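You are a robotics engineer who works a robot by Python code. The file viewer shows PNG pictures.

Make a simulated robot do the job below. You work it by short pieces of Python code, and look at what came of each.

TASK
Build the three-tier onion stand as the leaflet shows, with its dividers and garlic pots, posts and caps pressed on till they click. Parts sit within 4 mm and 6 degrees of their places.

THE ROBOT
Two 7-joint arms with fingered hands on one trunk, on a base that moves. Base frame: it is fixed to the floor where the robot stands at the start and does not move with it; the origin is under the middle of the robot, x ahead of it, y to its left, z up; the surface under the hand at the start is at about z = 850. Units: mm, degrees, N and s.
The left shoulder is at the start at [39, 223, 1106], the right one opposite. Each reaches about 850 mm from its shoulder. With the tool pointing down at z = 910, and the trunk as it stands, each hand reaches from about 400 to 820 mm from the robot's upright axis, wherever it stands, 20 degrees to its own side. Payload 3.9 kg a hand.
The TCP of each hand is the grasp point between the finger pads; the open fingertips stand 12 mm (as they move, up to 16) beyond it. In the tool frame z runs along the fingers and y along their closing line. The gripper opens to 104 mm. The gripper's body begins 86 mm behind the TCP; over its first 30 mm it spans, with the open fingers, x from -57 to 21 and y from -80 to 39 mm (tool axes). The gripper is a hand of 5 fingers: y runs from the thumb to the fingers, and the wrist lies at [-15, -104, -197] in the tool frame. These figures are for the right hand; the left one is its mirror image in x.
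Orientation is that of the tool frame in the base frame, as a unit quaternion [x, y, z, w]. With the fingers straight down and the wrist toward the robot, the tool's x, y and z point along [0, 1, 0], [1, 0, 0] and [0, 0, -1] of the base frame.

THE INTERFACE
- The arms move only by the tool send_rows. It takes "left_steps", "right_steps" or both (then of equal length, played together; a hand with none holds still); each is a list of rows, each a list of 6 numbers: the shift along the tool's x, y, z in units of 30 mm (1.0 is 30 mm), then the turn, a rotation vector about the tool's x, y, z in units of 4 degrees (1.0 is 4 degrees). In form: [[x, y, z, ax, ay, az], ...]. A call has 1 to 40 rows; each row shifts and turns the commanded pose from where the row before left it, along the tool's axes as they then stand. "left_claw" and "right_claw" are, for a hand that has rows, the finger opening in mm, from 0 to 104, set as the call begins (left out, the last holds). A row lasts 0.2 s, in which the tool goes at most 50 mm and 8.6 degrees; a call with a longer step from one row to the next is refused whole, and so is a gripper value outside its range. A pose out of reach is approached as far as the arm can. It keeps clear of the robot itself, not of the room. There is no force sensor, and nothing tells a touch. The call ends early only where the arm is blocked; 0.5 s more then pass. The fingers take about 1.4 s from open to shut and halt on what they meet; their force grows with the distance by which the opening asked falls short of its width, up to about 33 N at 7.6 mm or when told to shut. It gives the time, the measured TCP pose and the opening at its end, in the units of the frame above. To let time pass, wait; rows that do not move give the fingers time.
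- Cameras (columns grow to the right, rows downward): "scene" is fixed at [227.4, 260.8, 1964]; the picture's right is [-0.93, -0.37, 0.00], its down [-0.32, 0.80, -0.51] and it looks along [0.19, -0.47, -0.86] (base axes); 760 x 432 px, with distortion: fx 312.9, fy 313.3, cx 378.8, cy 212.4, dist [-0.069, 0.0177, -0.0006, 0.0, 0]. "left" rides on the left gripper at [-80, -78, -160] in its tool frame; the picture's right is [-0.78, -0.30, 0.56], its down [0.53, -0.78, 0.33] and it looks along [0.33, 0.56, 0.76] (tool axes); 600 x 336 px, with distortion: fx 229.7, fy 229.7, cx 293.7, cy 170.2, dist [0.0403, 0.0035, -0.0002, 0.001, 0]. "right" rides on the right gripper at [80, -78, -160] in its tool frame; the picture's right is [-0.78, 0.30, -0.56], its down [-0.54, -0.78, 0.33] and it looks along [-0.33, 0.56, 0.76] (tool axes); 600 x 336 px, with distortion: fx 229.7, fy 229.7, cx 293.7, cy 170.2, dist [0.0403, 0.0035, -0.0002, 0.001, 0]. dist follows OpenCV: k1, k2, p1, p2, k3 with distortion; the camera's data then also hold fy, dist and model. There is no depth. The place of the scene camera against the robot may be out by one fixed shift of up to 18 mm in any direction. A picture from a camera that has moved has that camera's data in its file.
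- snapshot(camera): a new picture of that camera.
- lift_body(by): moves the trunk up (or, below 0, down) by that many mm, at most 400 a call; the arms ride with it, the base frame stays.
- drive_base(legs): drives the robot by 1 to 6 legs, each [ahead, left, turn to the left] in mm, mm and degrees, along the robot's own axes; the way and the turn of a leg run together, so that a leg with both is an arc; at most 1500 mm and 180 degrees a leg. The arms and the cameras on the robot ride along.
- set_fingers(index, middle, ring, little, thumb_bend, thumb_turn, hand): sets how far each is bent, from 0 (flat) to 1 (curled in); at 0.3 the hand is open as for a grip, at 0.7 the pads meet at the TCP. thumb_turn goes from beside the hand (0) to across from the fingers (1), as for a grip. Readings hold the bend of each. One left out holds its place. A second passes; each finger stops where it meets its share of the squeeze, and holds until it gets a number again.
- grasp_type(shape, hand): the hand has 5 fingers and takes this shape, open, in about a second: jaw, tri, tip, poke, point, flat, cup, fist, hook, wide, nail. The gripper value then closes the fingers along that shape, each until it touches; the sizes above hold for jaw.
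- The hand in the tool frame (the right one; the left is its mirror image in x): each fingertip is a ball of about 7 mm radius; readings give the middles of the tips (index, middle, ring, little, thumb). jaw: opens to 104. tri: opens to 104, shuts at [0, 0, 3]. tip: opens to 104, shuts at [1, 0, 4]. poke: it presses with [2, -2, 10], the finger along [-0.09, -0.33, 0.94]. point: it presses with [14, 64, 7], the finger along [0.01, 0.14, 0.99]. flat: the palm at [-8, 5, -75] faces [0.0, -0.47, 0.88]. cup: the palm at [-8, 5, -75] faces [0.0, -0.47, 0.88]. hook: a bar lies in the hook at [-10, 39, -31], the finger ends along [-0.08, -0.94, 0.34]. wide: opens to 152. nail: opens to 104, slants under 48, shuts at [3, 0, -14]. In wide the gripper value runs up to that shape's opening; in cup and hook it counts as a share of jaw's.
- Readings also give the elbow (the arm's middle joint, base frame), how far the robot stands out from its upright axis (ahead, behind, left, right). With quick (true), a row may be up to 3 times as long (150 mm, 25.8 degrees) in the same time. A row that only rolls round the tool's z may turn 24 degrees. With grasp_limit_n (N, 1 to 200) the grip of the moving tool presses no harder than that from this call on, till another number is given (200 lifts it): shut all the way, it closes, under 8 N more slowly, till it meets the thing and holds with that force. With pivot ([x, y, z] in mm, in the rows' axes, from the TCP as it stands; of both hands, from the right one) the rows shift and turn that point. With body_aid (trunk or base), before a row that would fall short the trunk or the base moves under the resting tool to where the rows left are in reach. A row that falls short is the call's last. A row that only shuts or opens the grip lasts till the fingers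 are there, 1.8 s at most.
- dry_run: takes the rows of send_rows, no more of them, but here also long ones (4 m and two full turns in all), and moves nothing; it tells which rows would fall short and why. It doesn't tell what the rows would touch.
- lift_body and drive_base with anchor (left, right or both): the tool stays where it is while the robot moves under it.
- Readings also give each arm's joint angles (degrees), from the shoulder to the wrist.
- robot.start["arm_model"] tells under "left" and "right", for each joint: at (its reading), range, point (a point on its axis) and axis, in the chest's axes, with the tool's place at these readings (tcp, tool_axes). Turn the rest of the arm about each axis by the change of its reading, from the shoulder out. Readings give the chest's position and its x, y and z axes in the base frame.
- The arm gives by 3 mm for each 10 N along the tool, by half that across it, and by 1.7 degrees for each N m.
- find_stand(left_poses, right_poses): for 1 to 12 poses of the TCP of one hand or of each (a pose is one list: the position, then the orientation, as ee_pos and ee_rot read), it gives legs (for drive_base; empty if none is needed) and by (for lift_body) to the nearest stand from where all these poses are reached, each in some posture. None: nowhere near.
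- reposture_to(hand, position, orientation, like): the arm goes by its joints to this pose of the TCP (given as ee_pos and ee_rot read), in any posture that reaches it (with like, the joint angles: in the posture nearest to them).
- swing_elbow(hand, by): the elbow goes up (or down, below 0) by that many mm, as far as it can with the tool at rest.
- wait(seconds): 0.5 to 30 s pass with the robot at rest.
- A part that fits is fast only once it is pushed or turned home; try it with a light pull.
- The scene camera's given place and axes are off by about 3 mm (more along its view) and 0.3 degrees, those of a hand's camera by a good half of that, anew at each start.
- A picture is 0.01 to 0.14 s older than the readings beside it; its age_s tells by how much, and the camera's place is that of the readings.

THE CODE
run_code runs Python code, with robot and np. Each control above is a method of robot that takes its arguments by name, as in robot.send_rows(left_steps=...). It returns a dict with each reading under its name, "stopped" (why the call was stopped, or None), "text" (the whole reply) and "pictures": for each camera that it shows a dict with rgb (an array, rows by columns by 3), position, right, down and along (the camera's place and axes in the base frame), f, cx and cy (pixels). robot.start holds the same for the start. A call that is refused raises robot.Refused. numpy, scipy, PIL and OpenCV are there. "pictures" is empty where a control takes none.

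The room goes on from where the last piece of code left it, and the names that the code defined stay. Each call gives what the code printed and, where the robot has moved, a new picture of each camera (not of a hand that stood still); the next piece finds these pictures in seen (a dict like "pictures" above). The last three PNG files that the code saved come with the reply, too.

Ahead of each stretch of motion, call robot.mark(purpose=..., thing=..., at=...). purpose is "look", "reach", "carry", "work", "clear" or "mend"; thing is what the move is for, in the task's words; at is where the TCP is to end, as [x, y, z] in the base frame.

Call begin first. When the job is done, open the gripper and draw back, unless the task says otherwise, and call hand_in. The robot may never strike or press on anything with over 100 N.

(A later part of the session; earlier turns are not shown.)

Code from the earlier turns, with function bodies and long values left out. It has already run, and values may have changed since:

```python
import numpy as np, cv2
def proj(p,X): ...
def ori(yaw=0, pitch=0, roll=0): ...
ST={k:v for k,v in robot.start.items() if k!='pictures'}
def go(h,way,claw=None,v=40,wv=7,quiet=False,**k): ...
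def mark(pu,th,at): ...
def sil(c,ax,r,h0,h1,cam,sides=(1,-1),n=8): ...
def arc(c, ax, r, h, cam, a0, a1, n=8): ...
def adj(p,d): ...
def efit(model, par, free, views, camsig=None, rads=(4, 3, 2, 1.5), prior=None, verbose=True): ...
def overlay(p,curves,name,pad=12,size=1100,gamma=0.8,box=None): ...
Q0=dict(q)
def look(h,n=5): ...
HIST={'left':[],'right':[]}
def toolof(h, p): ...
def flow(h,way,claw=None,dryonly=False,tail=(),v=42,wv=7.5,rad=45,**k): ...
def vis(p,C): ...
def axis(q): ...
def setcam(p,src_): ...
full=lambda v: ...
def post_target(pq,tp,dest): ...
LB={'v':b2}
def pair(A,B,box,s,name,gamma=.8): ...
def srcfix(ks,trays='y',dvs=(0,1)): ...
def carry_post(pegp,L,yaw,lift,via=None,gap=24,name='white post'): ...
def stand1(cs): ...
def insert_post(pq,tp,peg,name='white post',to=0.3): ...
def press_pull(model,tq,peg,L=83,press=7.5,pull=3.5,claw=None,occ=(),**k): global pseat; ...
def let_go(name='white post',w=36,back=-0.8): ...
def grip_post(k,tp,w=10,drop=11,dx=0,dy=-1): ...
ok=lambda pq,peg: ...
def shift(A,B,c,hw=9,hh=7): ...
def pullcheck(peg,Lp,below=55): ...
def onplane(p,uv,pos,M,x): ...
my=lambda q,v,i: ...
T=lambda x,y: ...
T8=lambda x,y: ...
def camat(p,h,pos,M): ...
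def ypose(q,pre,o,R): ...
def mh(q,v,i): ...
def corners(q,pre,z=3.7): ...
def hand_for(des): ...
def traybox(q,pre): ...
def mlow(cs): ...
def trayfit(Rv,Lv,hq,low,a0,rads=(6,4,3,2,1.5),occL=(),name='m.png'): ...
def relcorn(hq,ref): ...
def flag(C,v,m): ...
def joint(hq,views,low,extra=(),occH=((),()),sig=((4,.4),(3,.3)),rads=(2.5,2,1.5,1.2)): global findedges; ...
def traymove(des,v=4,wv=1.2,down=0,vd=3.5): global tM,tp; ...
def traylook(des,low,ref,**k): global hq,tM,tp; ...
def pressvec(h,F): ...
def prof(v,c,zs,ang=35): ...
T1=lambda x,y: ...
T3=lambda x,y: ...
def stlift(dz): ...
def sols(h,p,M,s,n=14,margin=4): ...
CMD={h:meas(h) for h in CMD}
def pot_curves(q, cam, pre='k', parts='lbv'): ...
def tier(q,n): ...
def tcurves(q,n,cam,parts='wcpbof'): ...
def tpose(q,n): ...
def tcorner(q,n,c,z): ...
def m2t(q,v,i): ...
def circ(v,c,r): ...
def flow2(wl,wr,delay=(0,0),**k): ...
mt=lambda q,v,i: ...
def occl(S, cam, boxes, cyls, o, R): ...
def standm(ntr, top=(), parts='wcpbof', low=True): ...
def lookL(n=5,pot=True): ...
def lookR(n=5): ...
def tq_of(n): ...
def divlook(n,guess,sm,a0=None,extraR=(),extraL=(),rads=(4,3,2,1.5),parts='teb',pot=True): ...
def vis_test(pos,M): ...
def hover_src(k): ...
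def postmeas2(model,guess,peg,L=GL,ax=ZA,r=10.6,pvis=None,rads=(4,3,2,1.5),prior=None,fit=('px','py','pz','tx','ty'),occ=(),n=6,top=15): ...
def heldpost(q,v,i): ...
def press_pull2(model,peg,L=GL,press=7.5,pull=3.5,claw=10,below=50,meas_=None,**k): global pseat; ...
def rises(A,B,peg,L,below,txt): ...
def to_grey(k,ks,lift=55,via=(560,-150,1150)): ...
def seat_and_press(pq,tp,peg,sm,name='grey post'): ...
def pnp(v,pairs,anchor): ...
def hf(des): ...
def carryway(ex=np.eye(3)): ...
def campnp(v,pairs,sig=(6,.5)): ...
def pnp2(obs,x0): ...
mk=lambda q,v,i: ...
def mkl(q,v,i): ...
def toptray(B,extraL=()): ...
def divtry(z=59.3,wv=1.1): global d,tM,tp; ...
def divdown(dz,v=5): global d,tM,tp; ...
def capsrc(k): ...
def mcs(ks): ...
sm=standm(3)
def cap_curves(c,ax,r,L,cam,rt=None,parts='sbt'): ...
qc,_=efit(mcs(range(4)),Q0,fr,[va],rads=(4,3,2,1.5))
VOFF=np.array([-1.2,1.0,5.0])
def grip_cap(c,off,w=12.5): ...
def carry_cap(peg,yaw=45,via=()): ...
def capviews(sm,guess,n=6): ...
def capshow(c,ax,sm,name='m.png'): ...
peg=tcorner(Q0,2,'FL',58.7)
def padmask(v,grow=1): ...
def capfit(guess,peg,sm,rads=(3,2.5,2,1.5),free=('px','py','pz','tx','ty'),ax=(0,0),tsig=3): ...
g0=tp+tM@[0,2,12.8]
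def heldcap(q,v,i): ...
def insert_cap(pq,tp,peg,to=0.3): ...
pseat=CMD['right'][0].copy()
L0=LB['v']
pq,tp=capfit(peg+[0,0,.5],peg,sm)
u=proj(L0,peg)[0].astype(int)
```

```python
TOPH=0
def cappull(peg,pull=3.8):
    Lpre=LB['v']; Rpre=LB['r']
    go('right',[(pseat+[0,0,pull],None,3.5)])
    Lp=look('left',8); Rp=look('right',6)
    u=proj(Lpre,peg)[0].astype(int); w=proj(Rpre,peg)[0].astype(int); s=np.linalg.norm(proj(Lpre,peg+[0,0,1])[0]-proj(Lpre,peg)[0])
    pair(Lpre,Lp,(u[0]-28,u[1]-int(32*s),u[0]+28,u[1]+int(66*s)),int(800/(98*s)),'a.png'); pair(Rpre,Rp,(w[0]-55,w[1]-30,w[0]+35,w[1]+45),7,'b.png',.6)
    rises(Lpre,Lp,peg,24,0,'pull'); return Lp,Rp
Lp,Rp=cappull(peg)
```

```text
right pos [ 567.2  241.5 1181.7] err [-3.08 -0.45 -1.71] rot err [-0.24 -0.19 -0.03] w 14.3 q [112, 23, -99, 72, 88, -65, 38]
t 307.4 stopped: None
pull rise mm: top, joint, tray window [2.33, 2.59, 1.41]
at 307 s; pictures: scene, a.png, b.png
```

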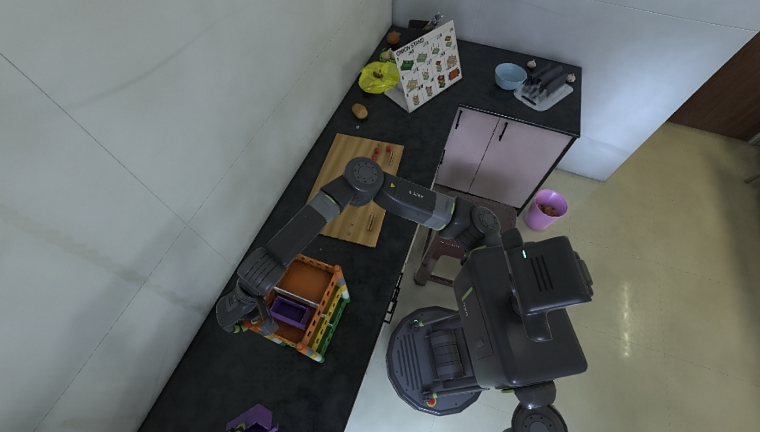

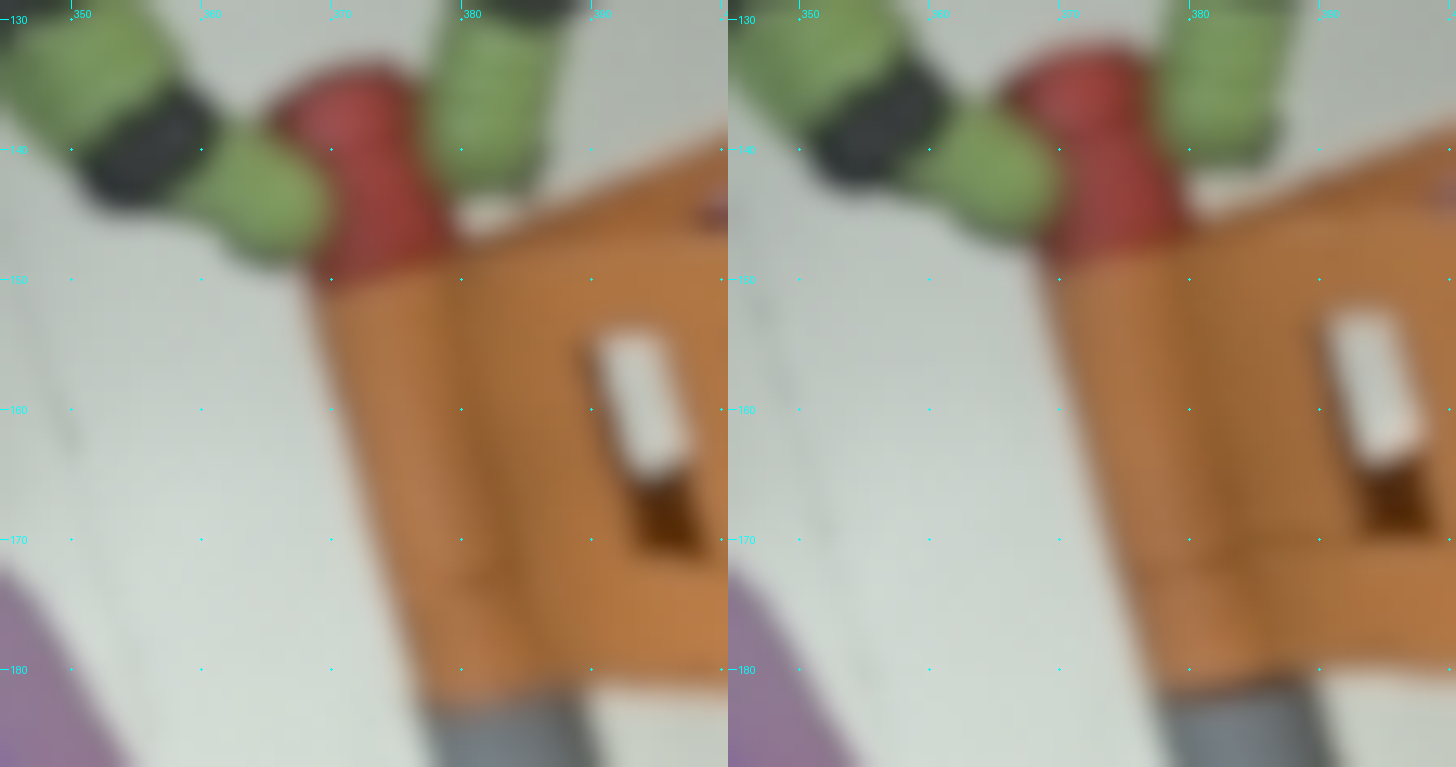

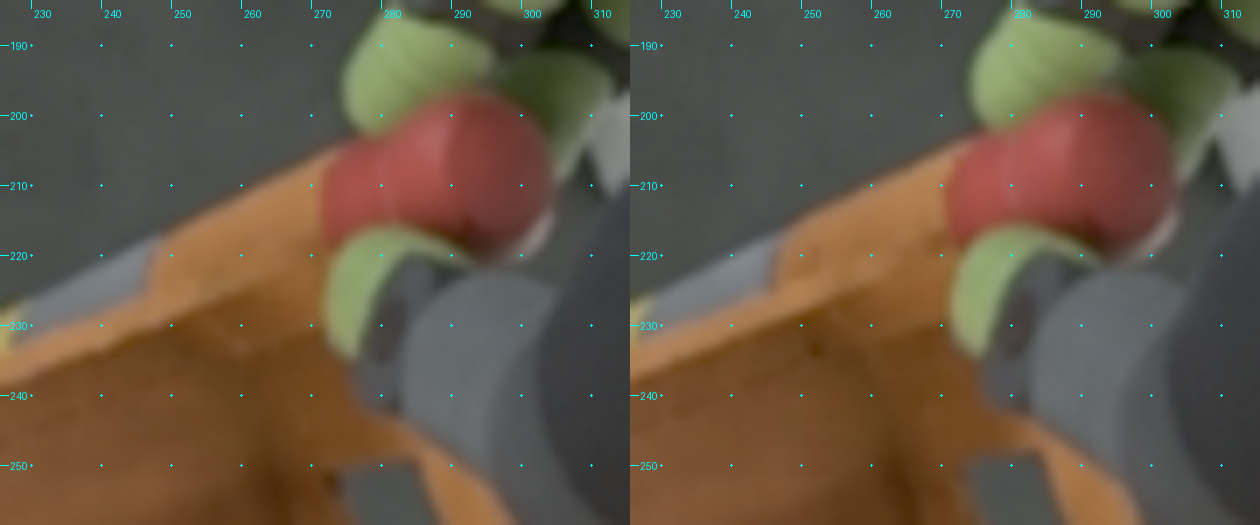

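```python
CZ=17.0
def to_cap(k,ks,yaw=-30,via=(565,-100,1225),lift=45):
    p,M=CMD['right']; hov=np.array([qc[f'c{k}x'],qc[f'c{k}y'],Q0['bz']])+[2.5,2.5,23.5+22-3.2]+ori(yaw)@[0,-1,0]
    way=[(p+[0,0,lift],None),(np.array(via,float),ori(30)),(hov+[-5,25,60],ori(yaw)),(hov,ori(yaw))]
    n,t=flow('right',way,dryonly=True)
    if not t.startswith('every'): print(t); return
    mark('reach','red cap',hov); flow('right',way,rad=35)
    va=adj(lookR(6),np.array([-2,-1,3.3,0,0,0]))
    q,_=efit(mcs(ks),qc,[f'c{j}{a}' for j in ks for a in 'xy'],[va],rads=(4,3,2,1.5))
    overlay(va,vis(va,mcs(ks)(q,va,0)),'a.png',size=800,pad=25)
    off=toolof('right',va)[0]-CMD['right'][0]; print(off)
    return np.array([q[f'c{k}x'],q[f'c{k}y'],Q0['bz']]),off
let_go('red cap',back=0.3)
cpos,off=to_cap(1,[0,1,3])
```

```text
open 35.1
right pos [ 588.3 -628.9  909. ] err [-1.13 -0.7   3.59] rot err [-0.08 -0.31  0.26] w 35.1 q [133, 115, -127, 63, 62, -49, 20]
t 317.2 stopped: None
c0x=582.29(0.12) c0y=-589.47(0.15) c1x=587.79(0.16) c1y=-632.13(0.25) c3x=544.47(0.29) c3y=-662.42(0.47)
  med res [(0.19, 67)] cam []
[-2.95 -2.36  5.62]
at 317 s; pictures: scene, right, a.png
```

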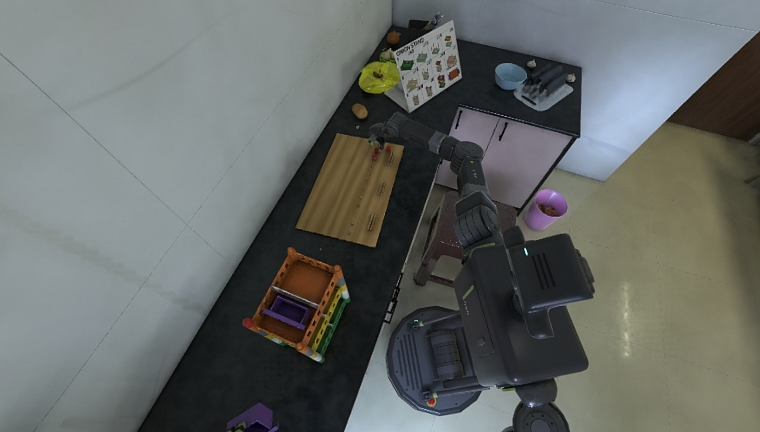

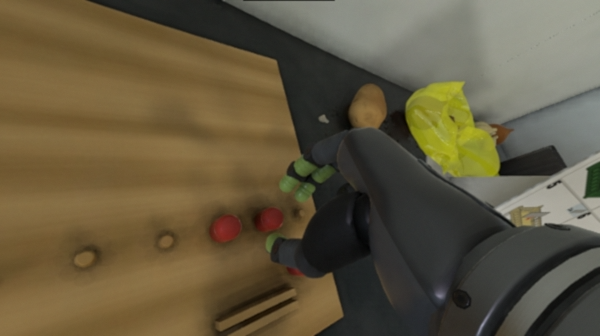

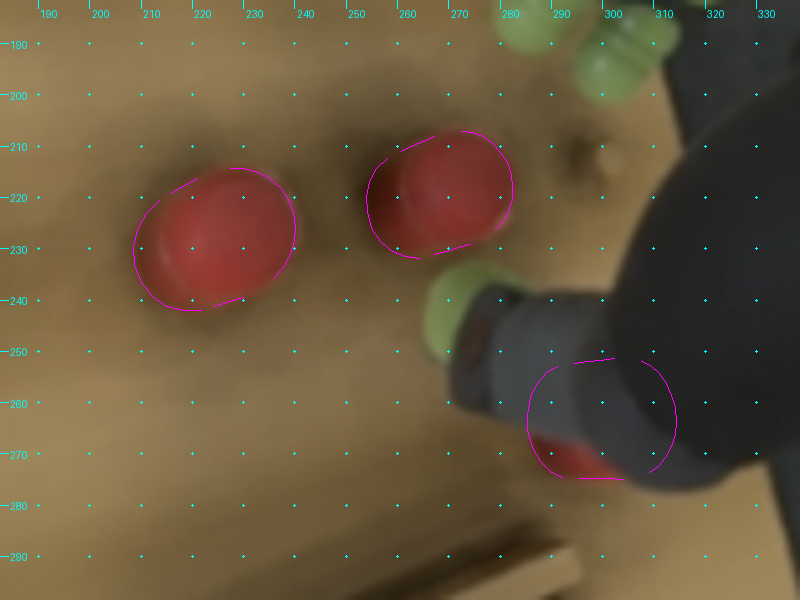

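```python
SOFF=np.array([-2.5,-2.7,3.2])
def capfix(k,ks,pic=None):
    va=camat(pic or HIST['right'][-1],'right',CMD['right'][0]+SOFF,CMD['right'][1])
    q,_=efit(mcs(ks),qc,[f'c{j}{a}' for j in ks for a in 'xy'],[va],rads=(4,3,2,1.5))
    overlay(va,vis(va,mcs(ks)(q,va,0)),'a.png',size=700,pad=25)
    return np.array([q[f'c{k}x'],q[f'c{k}y'],Q0['bz']])
cpos=capfix(1,[0,1])
peg=tcorner(Q0,2,'FR',58.7); sm=standm(3,['FL'])
grip_cap(cpos,SOFF)
def cap_hover():
    capviews(sm,CMD['right'][0]+VOFF+CMD['right'][1]@[0,2,14]); tp,tM=toolof('right',LB['r'])
    return capfit(CMD['right'][0]+VOFF*[1,1,0]+[0,0,3]+tM@[0.5,2,13.3],peg,sm,rads=(4,3,2.5,2,1.5))
if carry_cap(peg,via=[((570,-330,1130),5),((572,-90,1225),35)]): pq,tp=cap_hover()
```

```text
c0x=582.57(0.12) c0y=-589.15(0.17) c1x=587.76(0.16) c1y=-631.01(0.23)
  med res [(0.28, 59)] cam []
right pos [ 588.8 -630.1  878.5] err [-0.6  -2.29  1.59] rot err [-0.18 -0.37  0.26] w 13.0 q [136, 115, -134, 60, 63, -44, 20]
t 319.6 stopped: None
[[8.6, 12.0, 4.4], [-9.7, 14.1, 3.2], [-25.3, -7.0, -60.9], [-36.5, -7.5, -66.6], [-0.2, -12.9, 2.5]]
right pos [ 571.8   34.5 1204.2] err [-2.42  0.86 -0.  ] rot err [-0.27  0.24 -0.03] w 14.3 q [121, 56, -100, 98, 92, -70, 29]
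t 324.6 stopped: None
[[9.0, 12.1, 3.7], [-8.7, 12.9, 3.9], [-26.5, -5.1, -66.2], [-36.4, -5.4, -70.9], [-0.2, -14.3, 1.9]]

  med res [(0.18, 209), (0.28, 655)] cam [[-0.29, 3.57, 1.29, -0.14, -0.01, -0.37], [0.13, -1.48, -0.04, 0.06, -0.04, 0.11]]
px=574.70(0.25) py=36.30(0.20) pz=1191.75(0.26) tx=-0.76(1.39) ty=-0.57(1.06)
  med res [(0.2, 33), (0.21, 33)] cam []
vis-cmd [-2.21  2.02  5.62] in tool [-1.37  2.51 18.05] [-0.06 -1.42] REL peg [ 1.68  1.66 21.55]
at 325 s; pictures: scene, right, a.png, m.png
```

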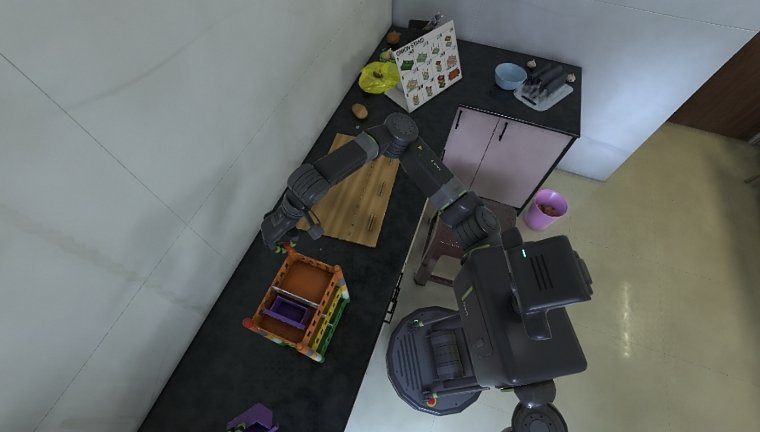

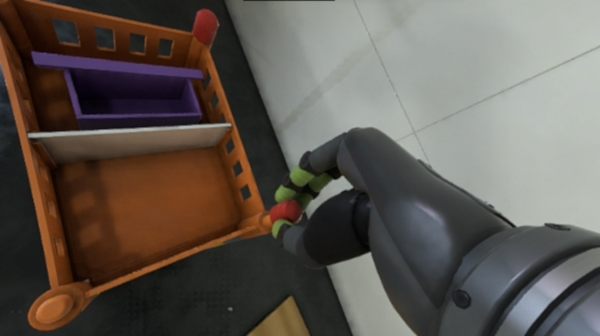

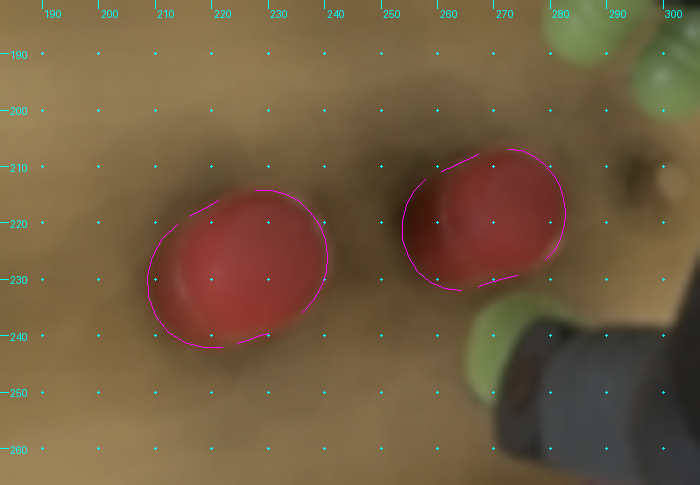

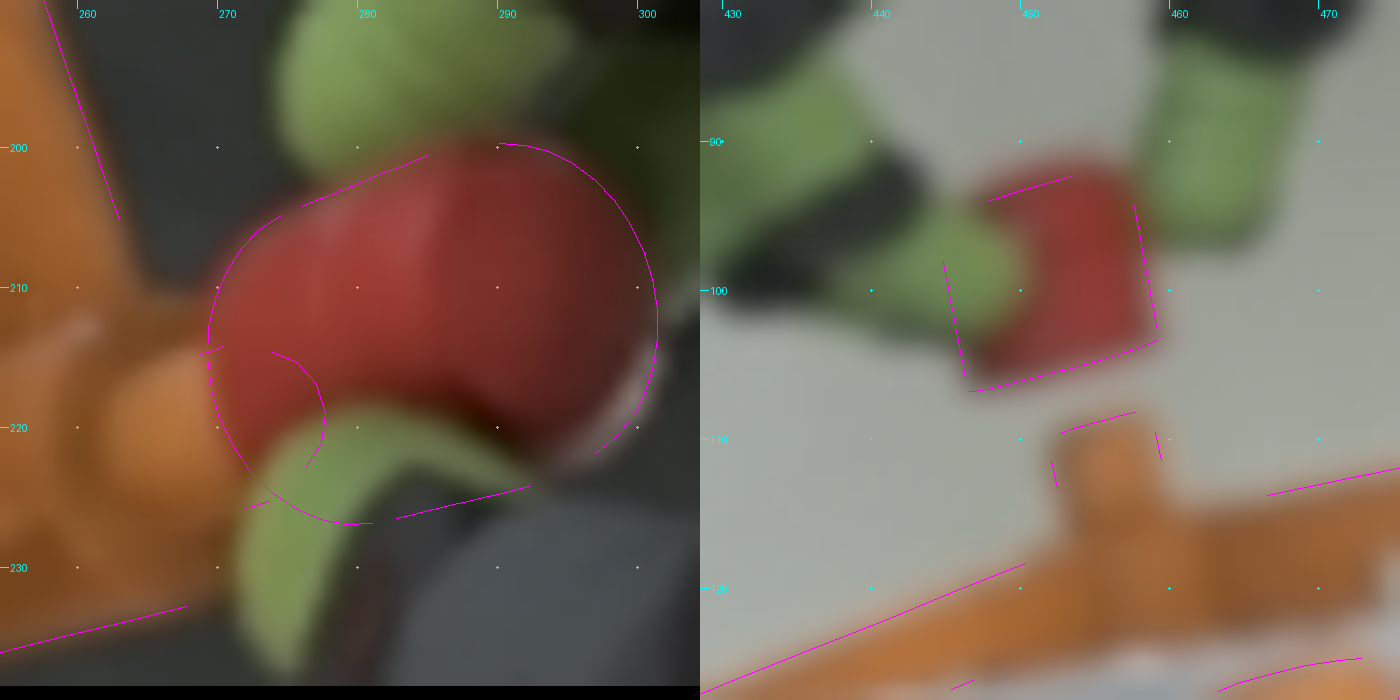

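```python
CL=24.3
def heldcap(q,v,i):
    c=np.array([q['px'],q['py'],q['pz']]); ax=axis(q); cam=v['position']; r=10.3-(q['dr'] if i else 0)
    S=sil(c,ax,r,1.5,17,cam,n=10); C=[arc(c,ax,r,0,cam,-80,80,16)]
    if i==0: C+=S+[arc(c,ax,9.7,21,cam,100,260,16)]
    else: C+=S+[arc(c,ax,5,q['pL'],cam,120,240,8)]
    return C
insert_cap(pq,tp,peg,to=0.8)
capviews(sm,peg+[0,0,1]); pq,tp=capfit(peg+[0,0,1.5],peg,sm)
```

```text
right pos [ 570.2   33.4 1185.9] err [-2.58  1.24  2.41] rot err [ 0.26 -0.01  0.08] w 14.9 q [119, 57, -100, 100, 91, -69, 30]
t 327.0 stopped: None
[[8.6, 11.5, 3.3], [-8.7, 12.9, 3.9], [-26.5, -5.1, -66.2], [-36.4, -5.4, -70.9], [-0.2, -14.3, 1.9]]

  med res [(0.19, 173), (0.27, 630)] cam [[-2.74, 2.22, 1.53, -0.11, -0.16, -0.32], [0.1, 0.59, -0.26, -0.03, 0.0, -0.02]]
px=572.70(0.30) py=34.97(0.23) pz=1172.52(0.27) tx=0.22(1.48) ty=-0.58(1.12)
  med res [(0.3, 31), (0.26, 35)] cam []
vis-cmd [-2.31  2.2   6.7 ] in tool [-1.13  2.28 17.63] [-0.61 -1.09] REL peg [-0.31  0.33  2.32]
at 327 s; pictures: scene, right, m.png
```

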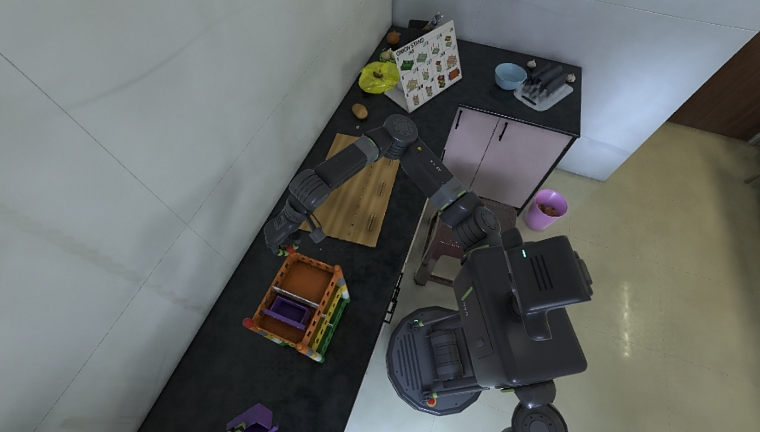

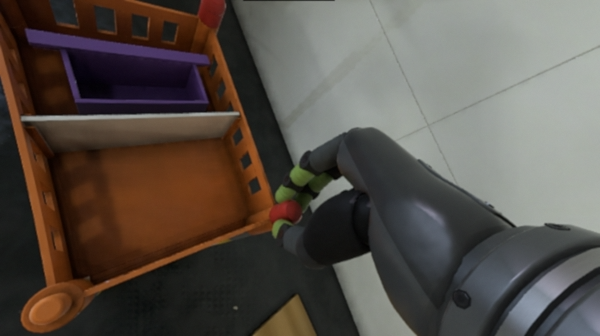

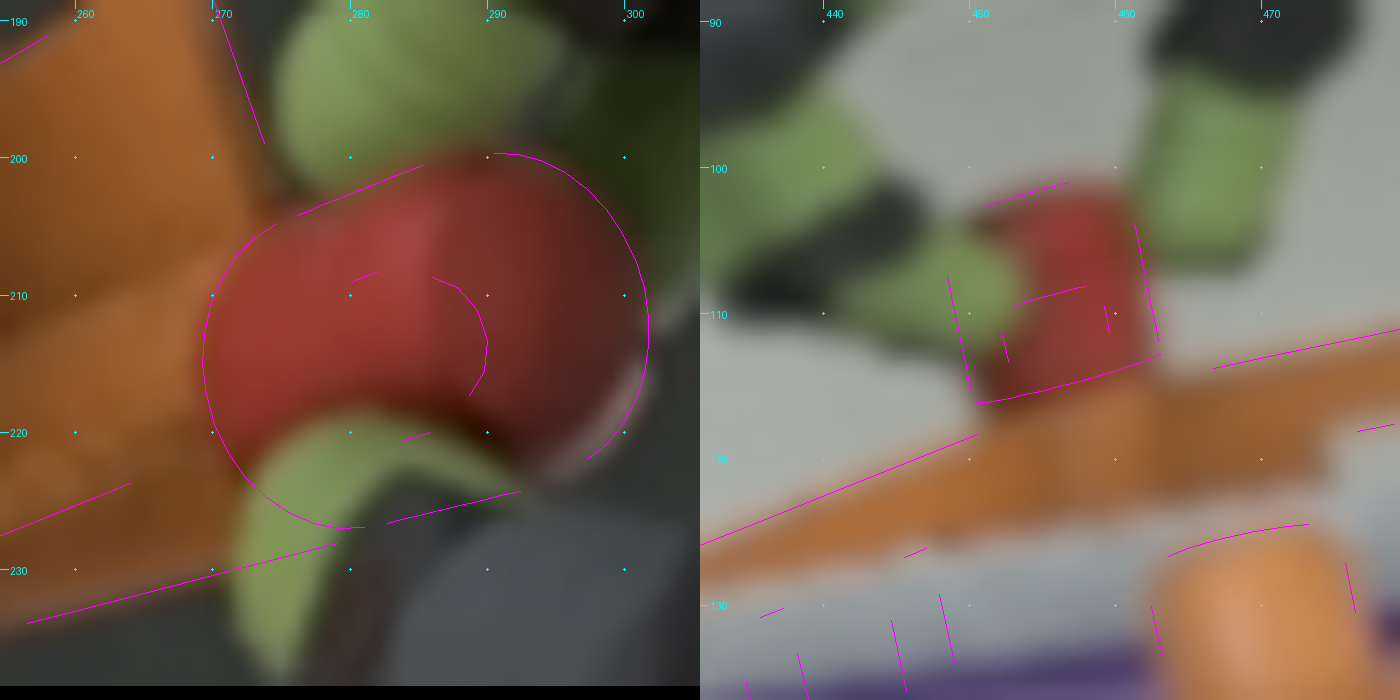

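```python
def cappress(peg,press=7.5,pull=3.8):
    global pseat,pq,tp
    pseat=CMD['right'][0].copy(); L0=LB['v']
    go('right',[(pseat+[0,0,-press],None,2.2)],claw=10); print(ST['right_fingertips'])
    capviews(sm,peg); pq,tp=capfit(peg+[0,0,.5],peg,sm); rises(L0,LB['v'],peg,24,0,'press')
    return cappull(peg,pull)
Lp,Rp=cappress(peg)
```

```text
right pos [ 572.4   33.1 1182.5] err [-0.38  0.94  6.51] rot err [ 0.34 -0.42 -0.03] w 13.5 q [119, 57, -100, 100, 90, -68, 30]
t 328.3 stopped: None
[[8.9, 10.7, 2.5], [-9.1, 14.3, 2.4], [-26.5, -5.1, -66.2], [-36.4, -5.4, -70.9], [-1.0, -13.7, 2.4]]

  med res [(0.17, 182), (0.27, 626)] cam [[-0.91, 3.55, 2.51, -0.14, -0.07, -0.31], [-0.62, -0.01, -0.0, -0.0, -0.02, 0.01]]
px=572.82(0.27) py=34.72(0.24) pz=1171.34(0.22) tx=-1.06(1.49) ty=2.72(1.22)
  med res [(0.26, 23), (0.1, 34)] cam []
vis-cmd [-2.36  1.44 11.6 ] in tool [-0.86  2.58 16.23] [2.56 0.87] REL peg [-0.2   0.08  1.14]
press rise mm: top, joint, tray window [-1.26, -1.13, -0.2]
right pos [ 570.1   31.4 1186.3] err [-2.68 -0.76 -0.99] rot err [-0.1   0.01  0.08] w 13.9 q [119, 57, -100, 100, 91, -70, 30]
t 329.7 stopped: None
pull rise mm: top, joint, tray window [3.43, 3.75, 3.21]
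at 330 s; pictures: scene, m.png, a.png, b.png
```

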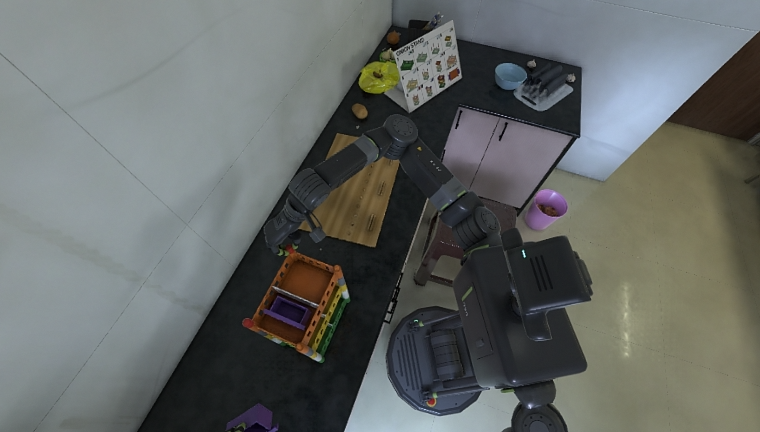

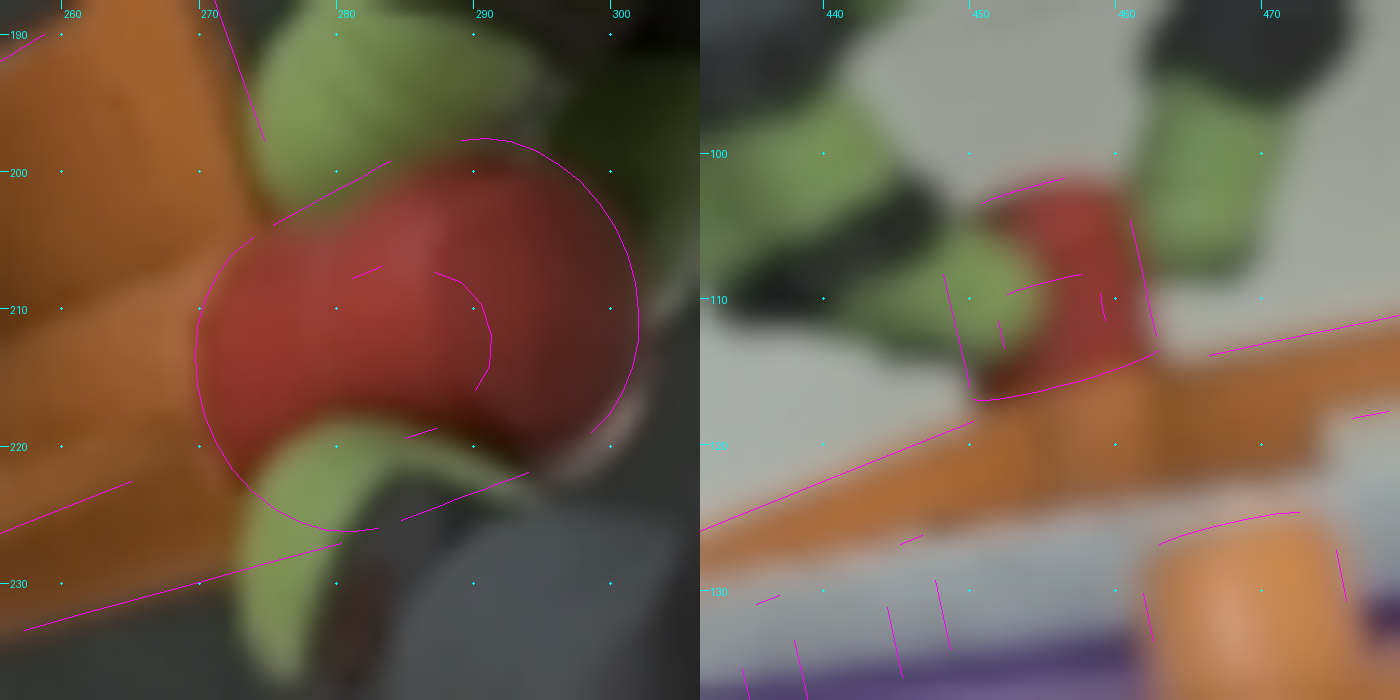

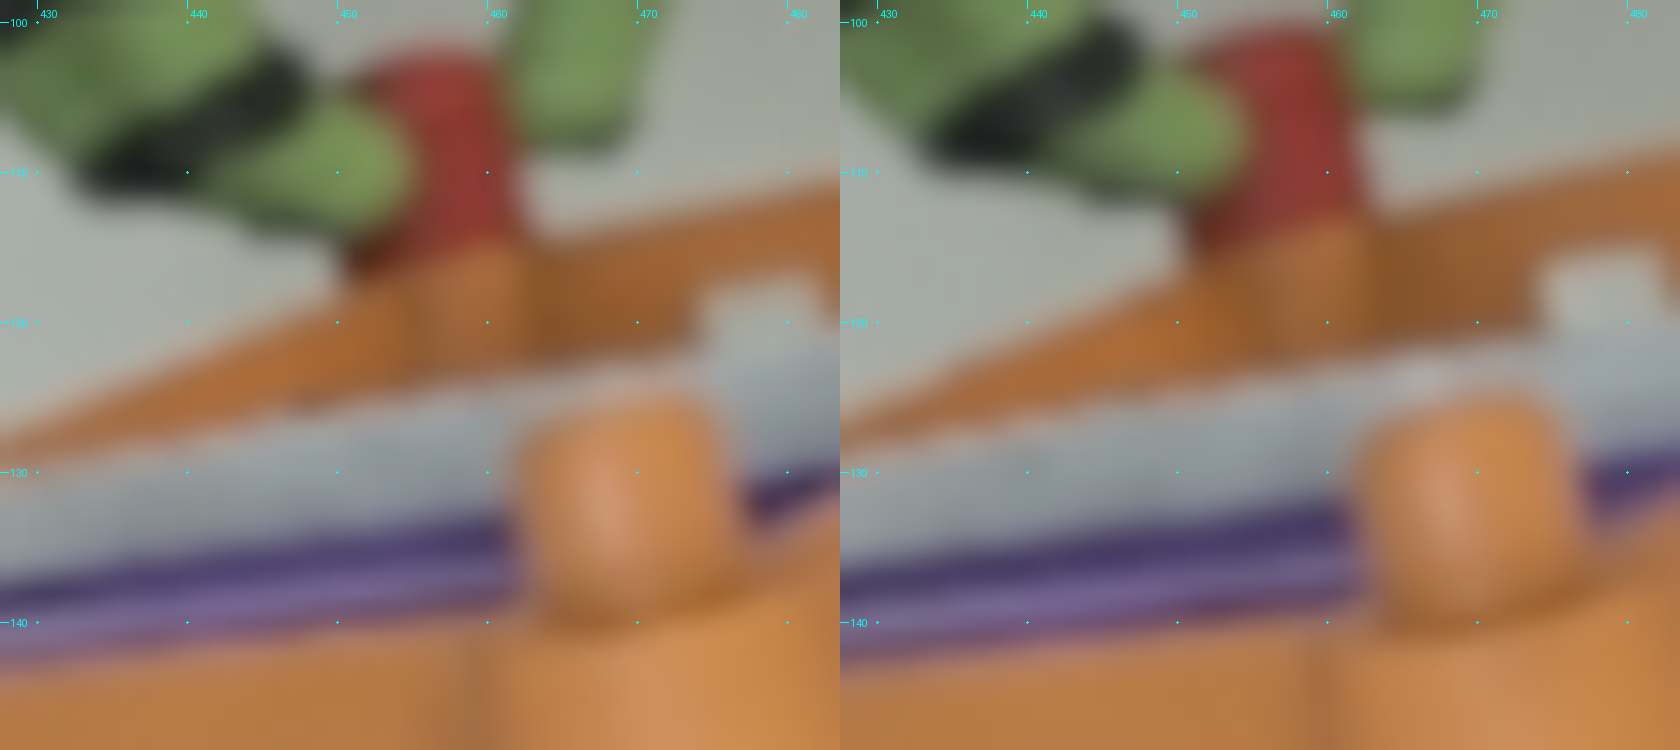

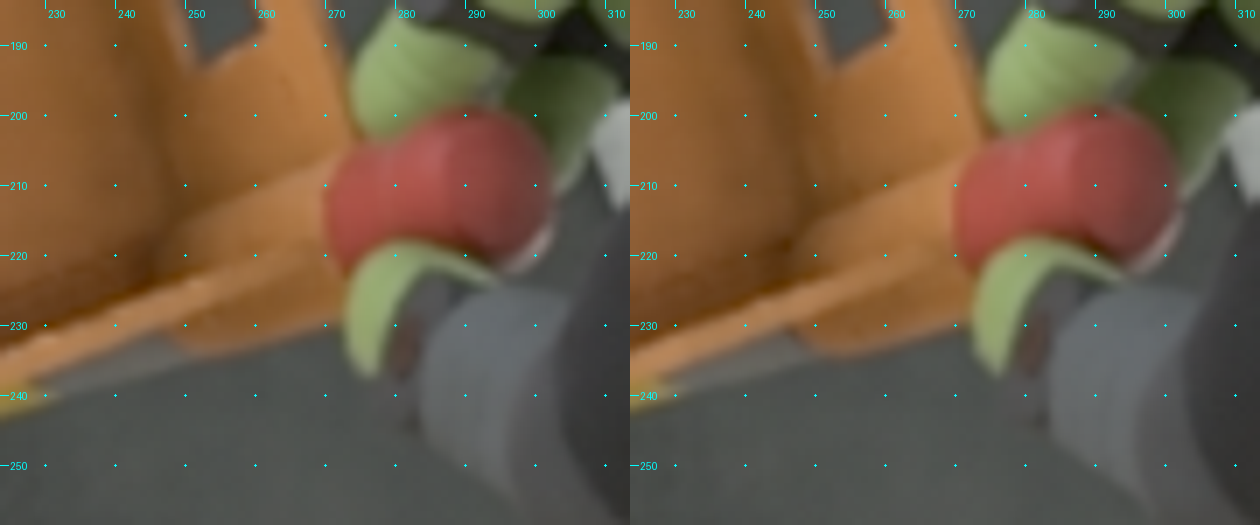

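```python
CZ=16.2
def to_cap(k,ks,yaw=-30,via=(565,-100,1225),lift=45):
    p,M=CMD['right']; hov=np.array([qc[f'c{k}x'],qc[f'c{k}y'],Q0['bz']])+[2.5,2.5,23.5+22-3.2]+ori(yaw)@[0,-1,0]
    way=[(p+[0,0,lift],None),(np.array(via,float),ori(30)),(hov+[-5,25,60],ori(yaw)),(hov,ori(yaw))]
    n,t=flow('right',way,dryonly=True)
    if not t.startswith('every'): print(t); return
    mark('reach','red cap',hov); flow('right',way,rad=35)
    return capfix(k,ks,lookR(6))
let_go('red cap',back=-0.3)
cpos=to_cap(0,[0],yaw=-15,via=(570,-130,1205),lift=40)
print(cpos)
peg=tcorner(Q0,2,'NL',58.7); sm=standm(3,['FL','FR'])
if cpos is not None and np.hypot(cpos[0]-582.5,cpos[1]+589)<3:
    grip_cap(cpos,SOFF)
    if carry_cap(peg,yaw=50,via=[((555,-330,1130),10),((500,-60,1232),35)]): pq,tp=cap_hover()
```

```text
open 37.7
right pos [ 583.2 -587.1  906.2] err [-0.71 -1.06  0.79] rot err [-0.05  0.25  0.05] w 38.0 q [129, 117, -124, 70, 71, -49, 5]
t 337.6 stopped: None
c0x=582.29(0.14) c0y=-589.27(0.17)
  med res [(0.18, 30)] cam []
[ 582.29 -589.27  863.11]
right pos [ 583.2 -586.8  877.5] err [-0.63 -0.49  1.39] rot err [0.02 0.16 0.05] w 15.5 q [132, 117, -130, 67, 72, -44, 4]
t 339.9 stopped: None
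[[9.0, 13.2, 4.0], [-9.3, 13.6, 2.2], [-25.1, -7.6, -59.9], [-35.6, -6.8, -65.4], [0.5, -14.1, 2.2]]
right pos [ 430.9  241.7 1204.8] err [-1.34 -0.61  1.4 ] rot err [-0.15 -0.07 -0.13] w 14.3 q [118, 24, -95, 95, 86, -72, 55]
t 346.5 stopped: None
[[9.0, 12.9, 4.3], [-9.4, 12.5, 4.6], [-25.3, -5.0, -62.7], [-36.6, -6.1, -69.0], [-0.2, -16.0, 3.0]]

  med res [(0.16, 225), (0.28, 621)] cam [[-1.01, 2.71, -1.19, -0.33, -0.07, -0.29], [-0.09, 0.95, -0.31, -0.03, -0.03, -0.03]]
px=431.62(0.18) py=244.87(0.18) pz=1190.86(0.15) tx=-3.52(0.95) ty=-0.97(0.87)
  med res [(0.2, 31), (0.16, 33)] cam []
vis-cmd [-0.62  0.91  3.88] in tool [ 1.21  1.35 16.4 ] [ 1.58 -3.32] REL peg [ 0.58  1.56 20.66]
at 346 s; pictures: scene, right, a.png, m.png
```

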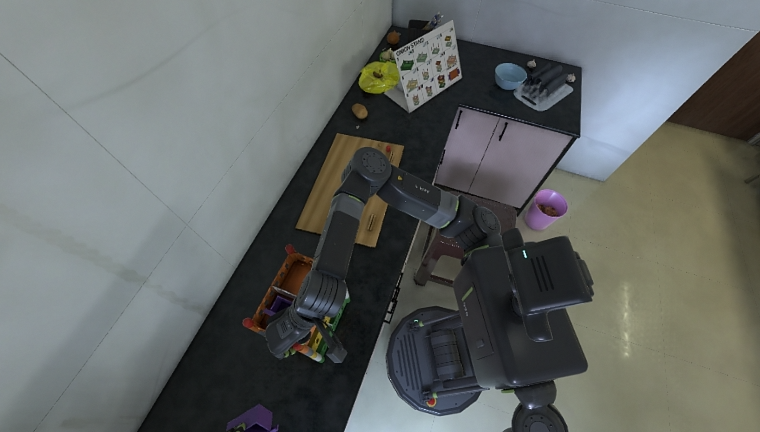

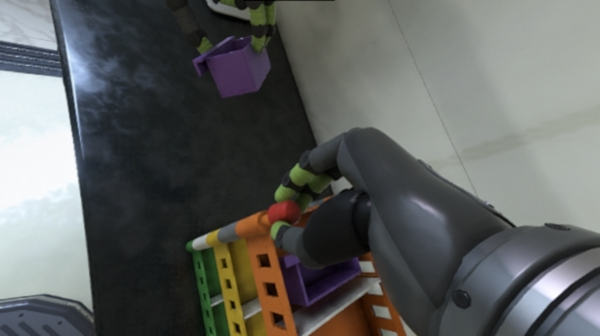

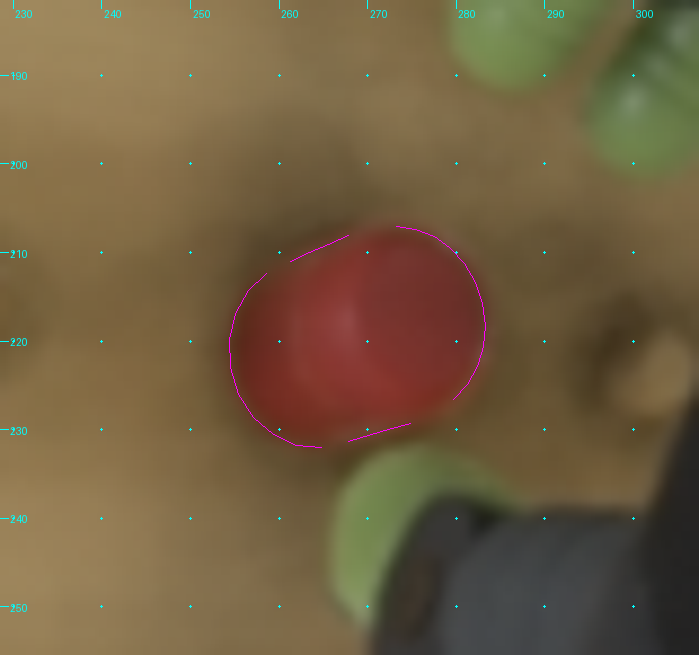

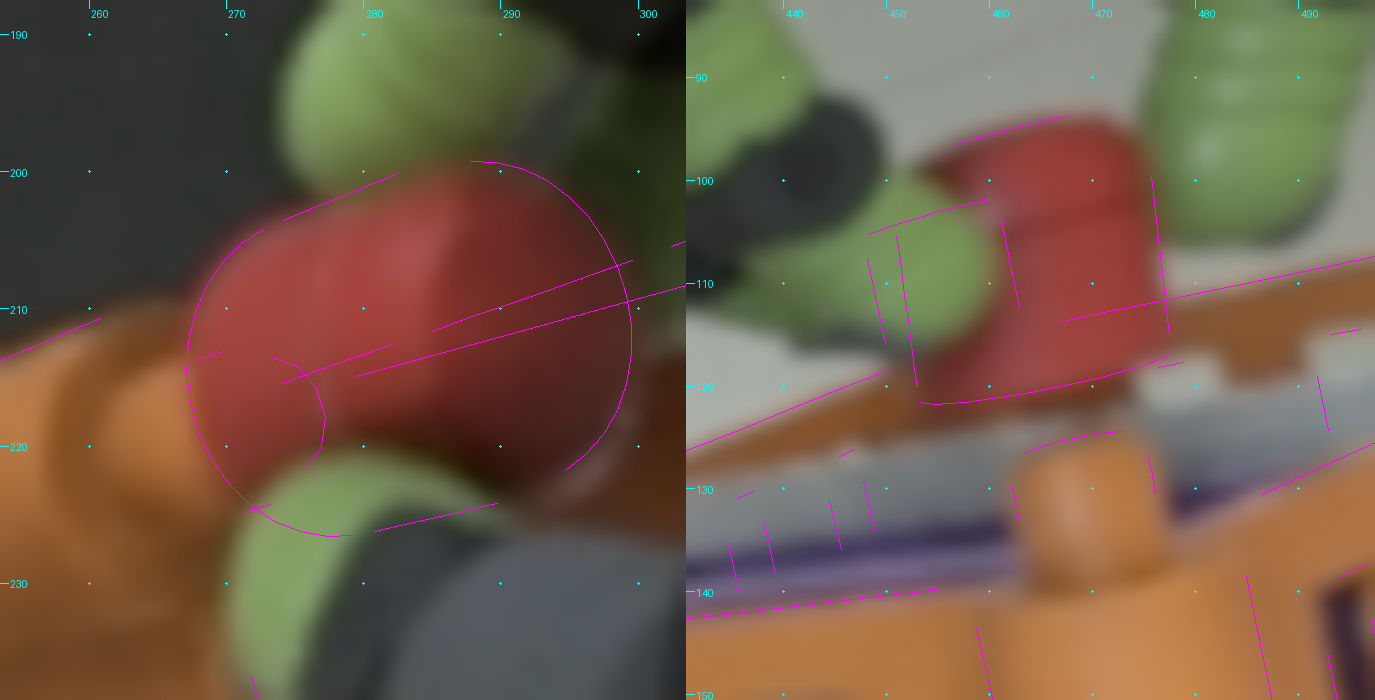

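```python
def cap_seat():
    global pq,tp
    insert_cap(pq,tp,peg,to=0.8)
    capviews(sm,peg+[0,0,1]); pq,tp=capfit(peg+[0,0,1.5],peg,sm)
    c=np.array([pq['px'],pq['py'],pq['pz']])-peg
    if np.hypot(*c[:2])<1.5 and c[2]<3.2 and np.hypot(pq['tx'],pq['ty'])<4: return cappress(peg)
    print('NOT SEATED'); return None,None
pq['tx']*=.8
Lp,Rp=cap_seat()
```

```text
right pos [ 431.2  240.9 1184.6] err [-1.27 -0.12  1.05] rot err [-0.02 -0.14 -0.13] w 14.1 q [116, 24, -95, 95, 86, -71, 55]
t 348.4 stopped: None
[[9.0, 12.9, 4.3], [-7.3, 13.0, 3.5], [-24.9, -4.5, -64.1], [-37.1, -5.8, -69.9], [0.2, -14.3, 2.1]]

  med res [(0.16, 173), (0.27, 583)] cam [[-1.55, 2.95, -0.85, -0.37, -0.18, -0.2], [-0.2, 0.2, -0.28, -0.03, -0.02, 0.01]]
px=430.87(0.17) py=243.68(0.19) pz=1169.47(0.16) tx=0.24(1.02) ty=0.24(1.02)
  med res [(0.36, 32), (0.13, 33)] cam []
vis-cmd [-1.12  1.36  5.14] in tool [ 0.84  1.53 19.18] [ 1.06 -2.22] REL peg [-0.16  0.37 -0.73]
right pos [ 432.2  240.  1183.1] err [-0.27 -1.02  7.05] rot err [ 0.31 -0.26 -0.14] w 12.8 q [115, 24, -95, 96, 86, -71, 56]
t 349.6 stopped: None
[[8.4, 11.1, 2.3], [-9.3, 11.8, 3.5], [-24.9, -4.5, -64.1], [-37.0, -4.5, -69.6], [0.7, -15.1, 2.4]]

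  med res [(0.17, 167), (0.27, 575)] cam [[-1.22, 3.27, -0.29, -0.21, -0.1, -0.34], [-0.07, -0.61, 0.18, 0.02, 0.01, 0.01]]
px=431.00(0.20) py=243.28(0.23) pz=1169.69(0.16) tx=-1.77(1.06) ty=1.99(0.97)
  med res [(0.32, 28), (0.2, 33)] cam []
vis-cmd [-0.52  1.2   9.01] in tool [ 1.1   0.77 15.37] [ 3.79 -1.85] REL peg [-0.04 -0.03 -0.51]
press rise mm: top, joint, tray window [-1.21, -0.67, 0.07]
right pos [ 431.1  239.8 1187.3] err [-1.37 -1.22 -0.05] rot err [-0.02 -0.14 -0.13] w 12.9 q [116, 24, -94, 95, 86, -72, 55]
t 351.0 stopped: None
pull rise mm: top, joint, tray window [4.32, 4.49, 3.24]
at 351 s; pictures: scene, right, m.png, a.png, b.png
```

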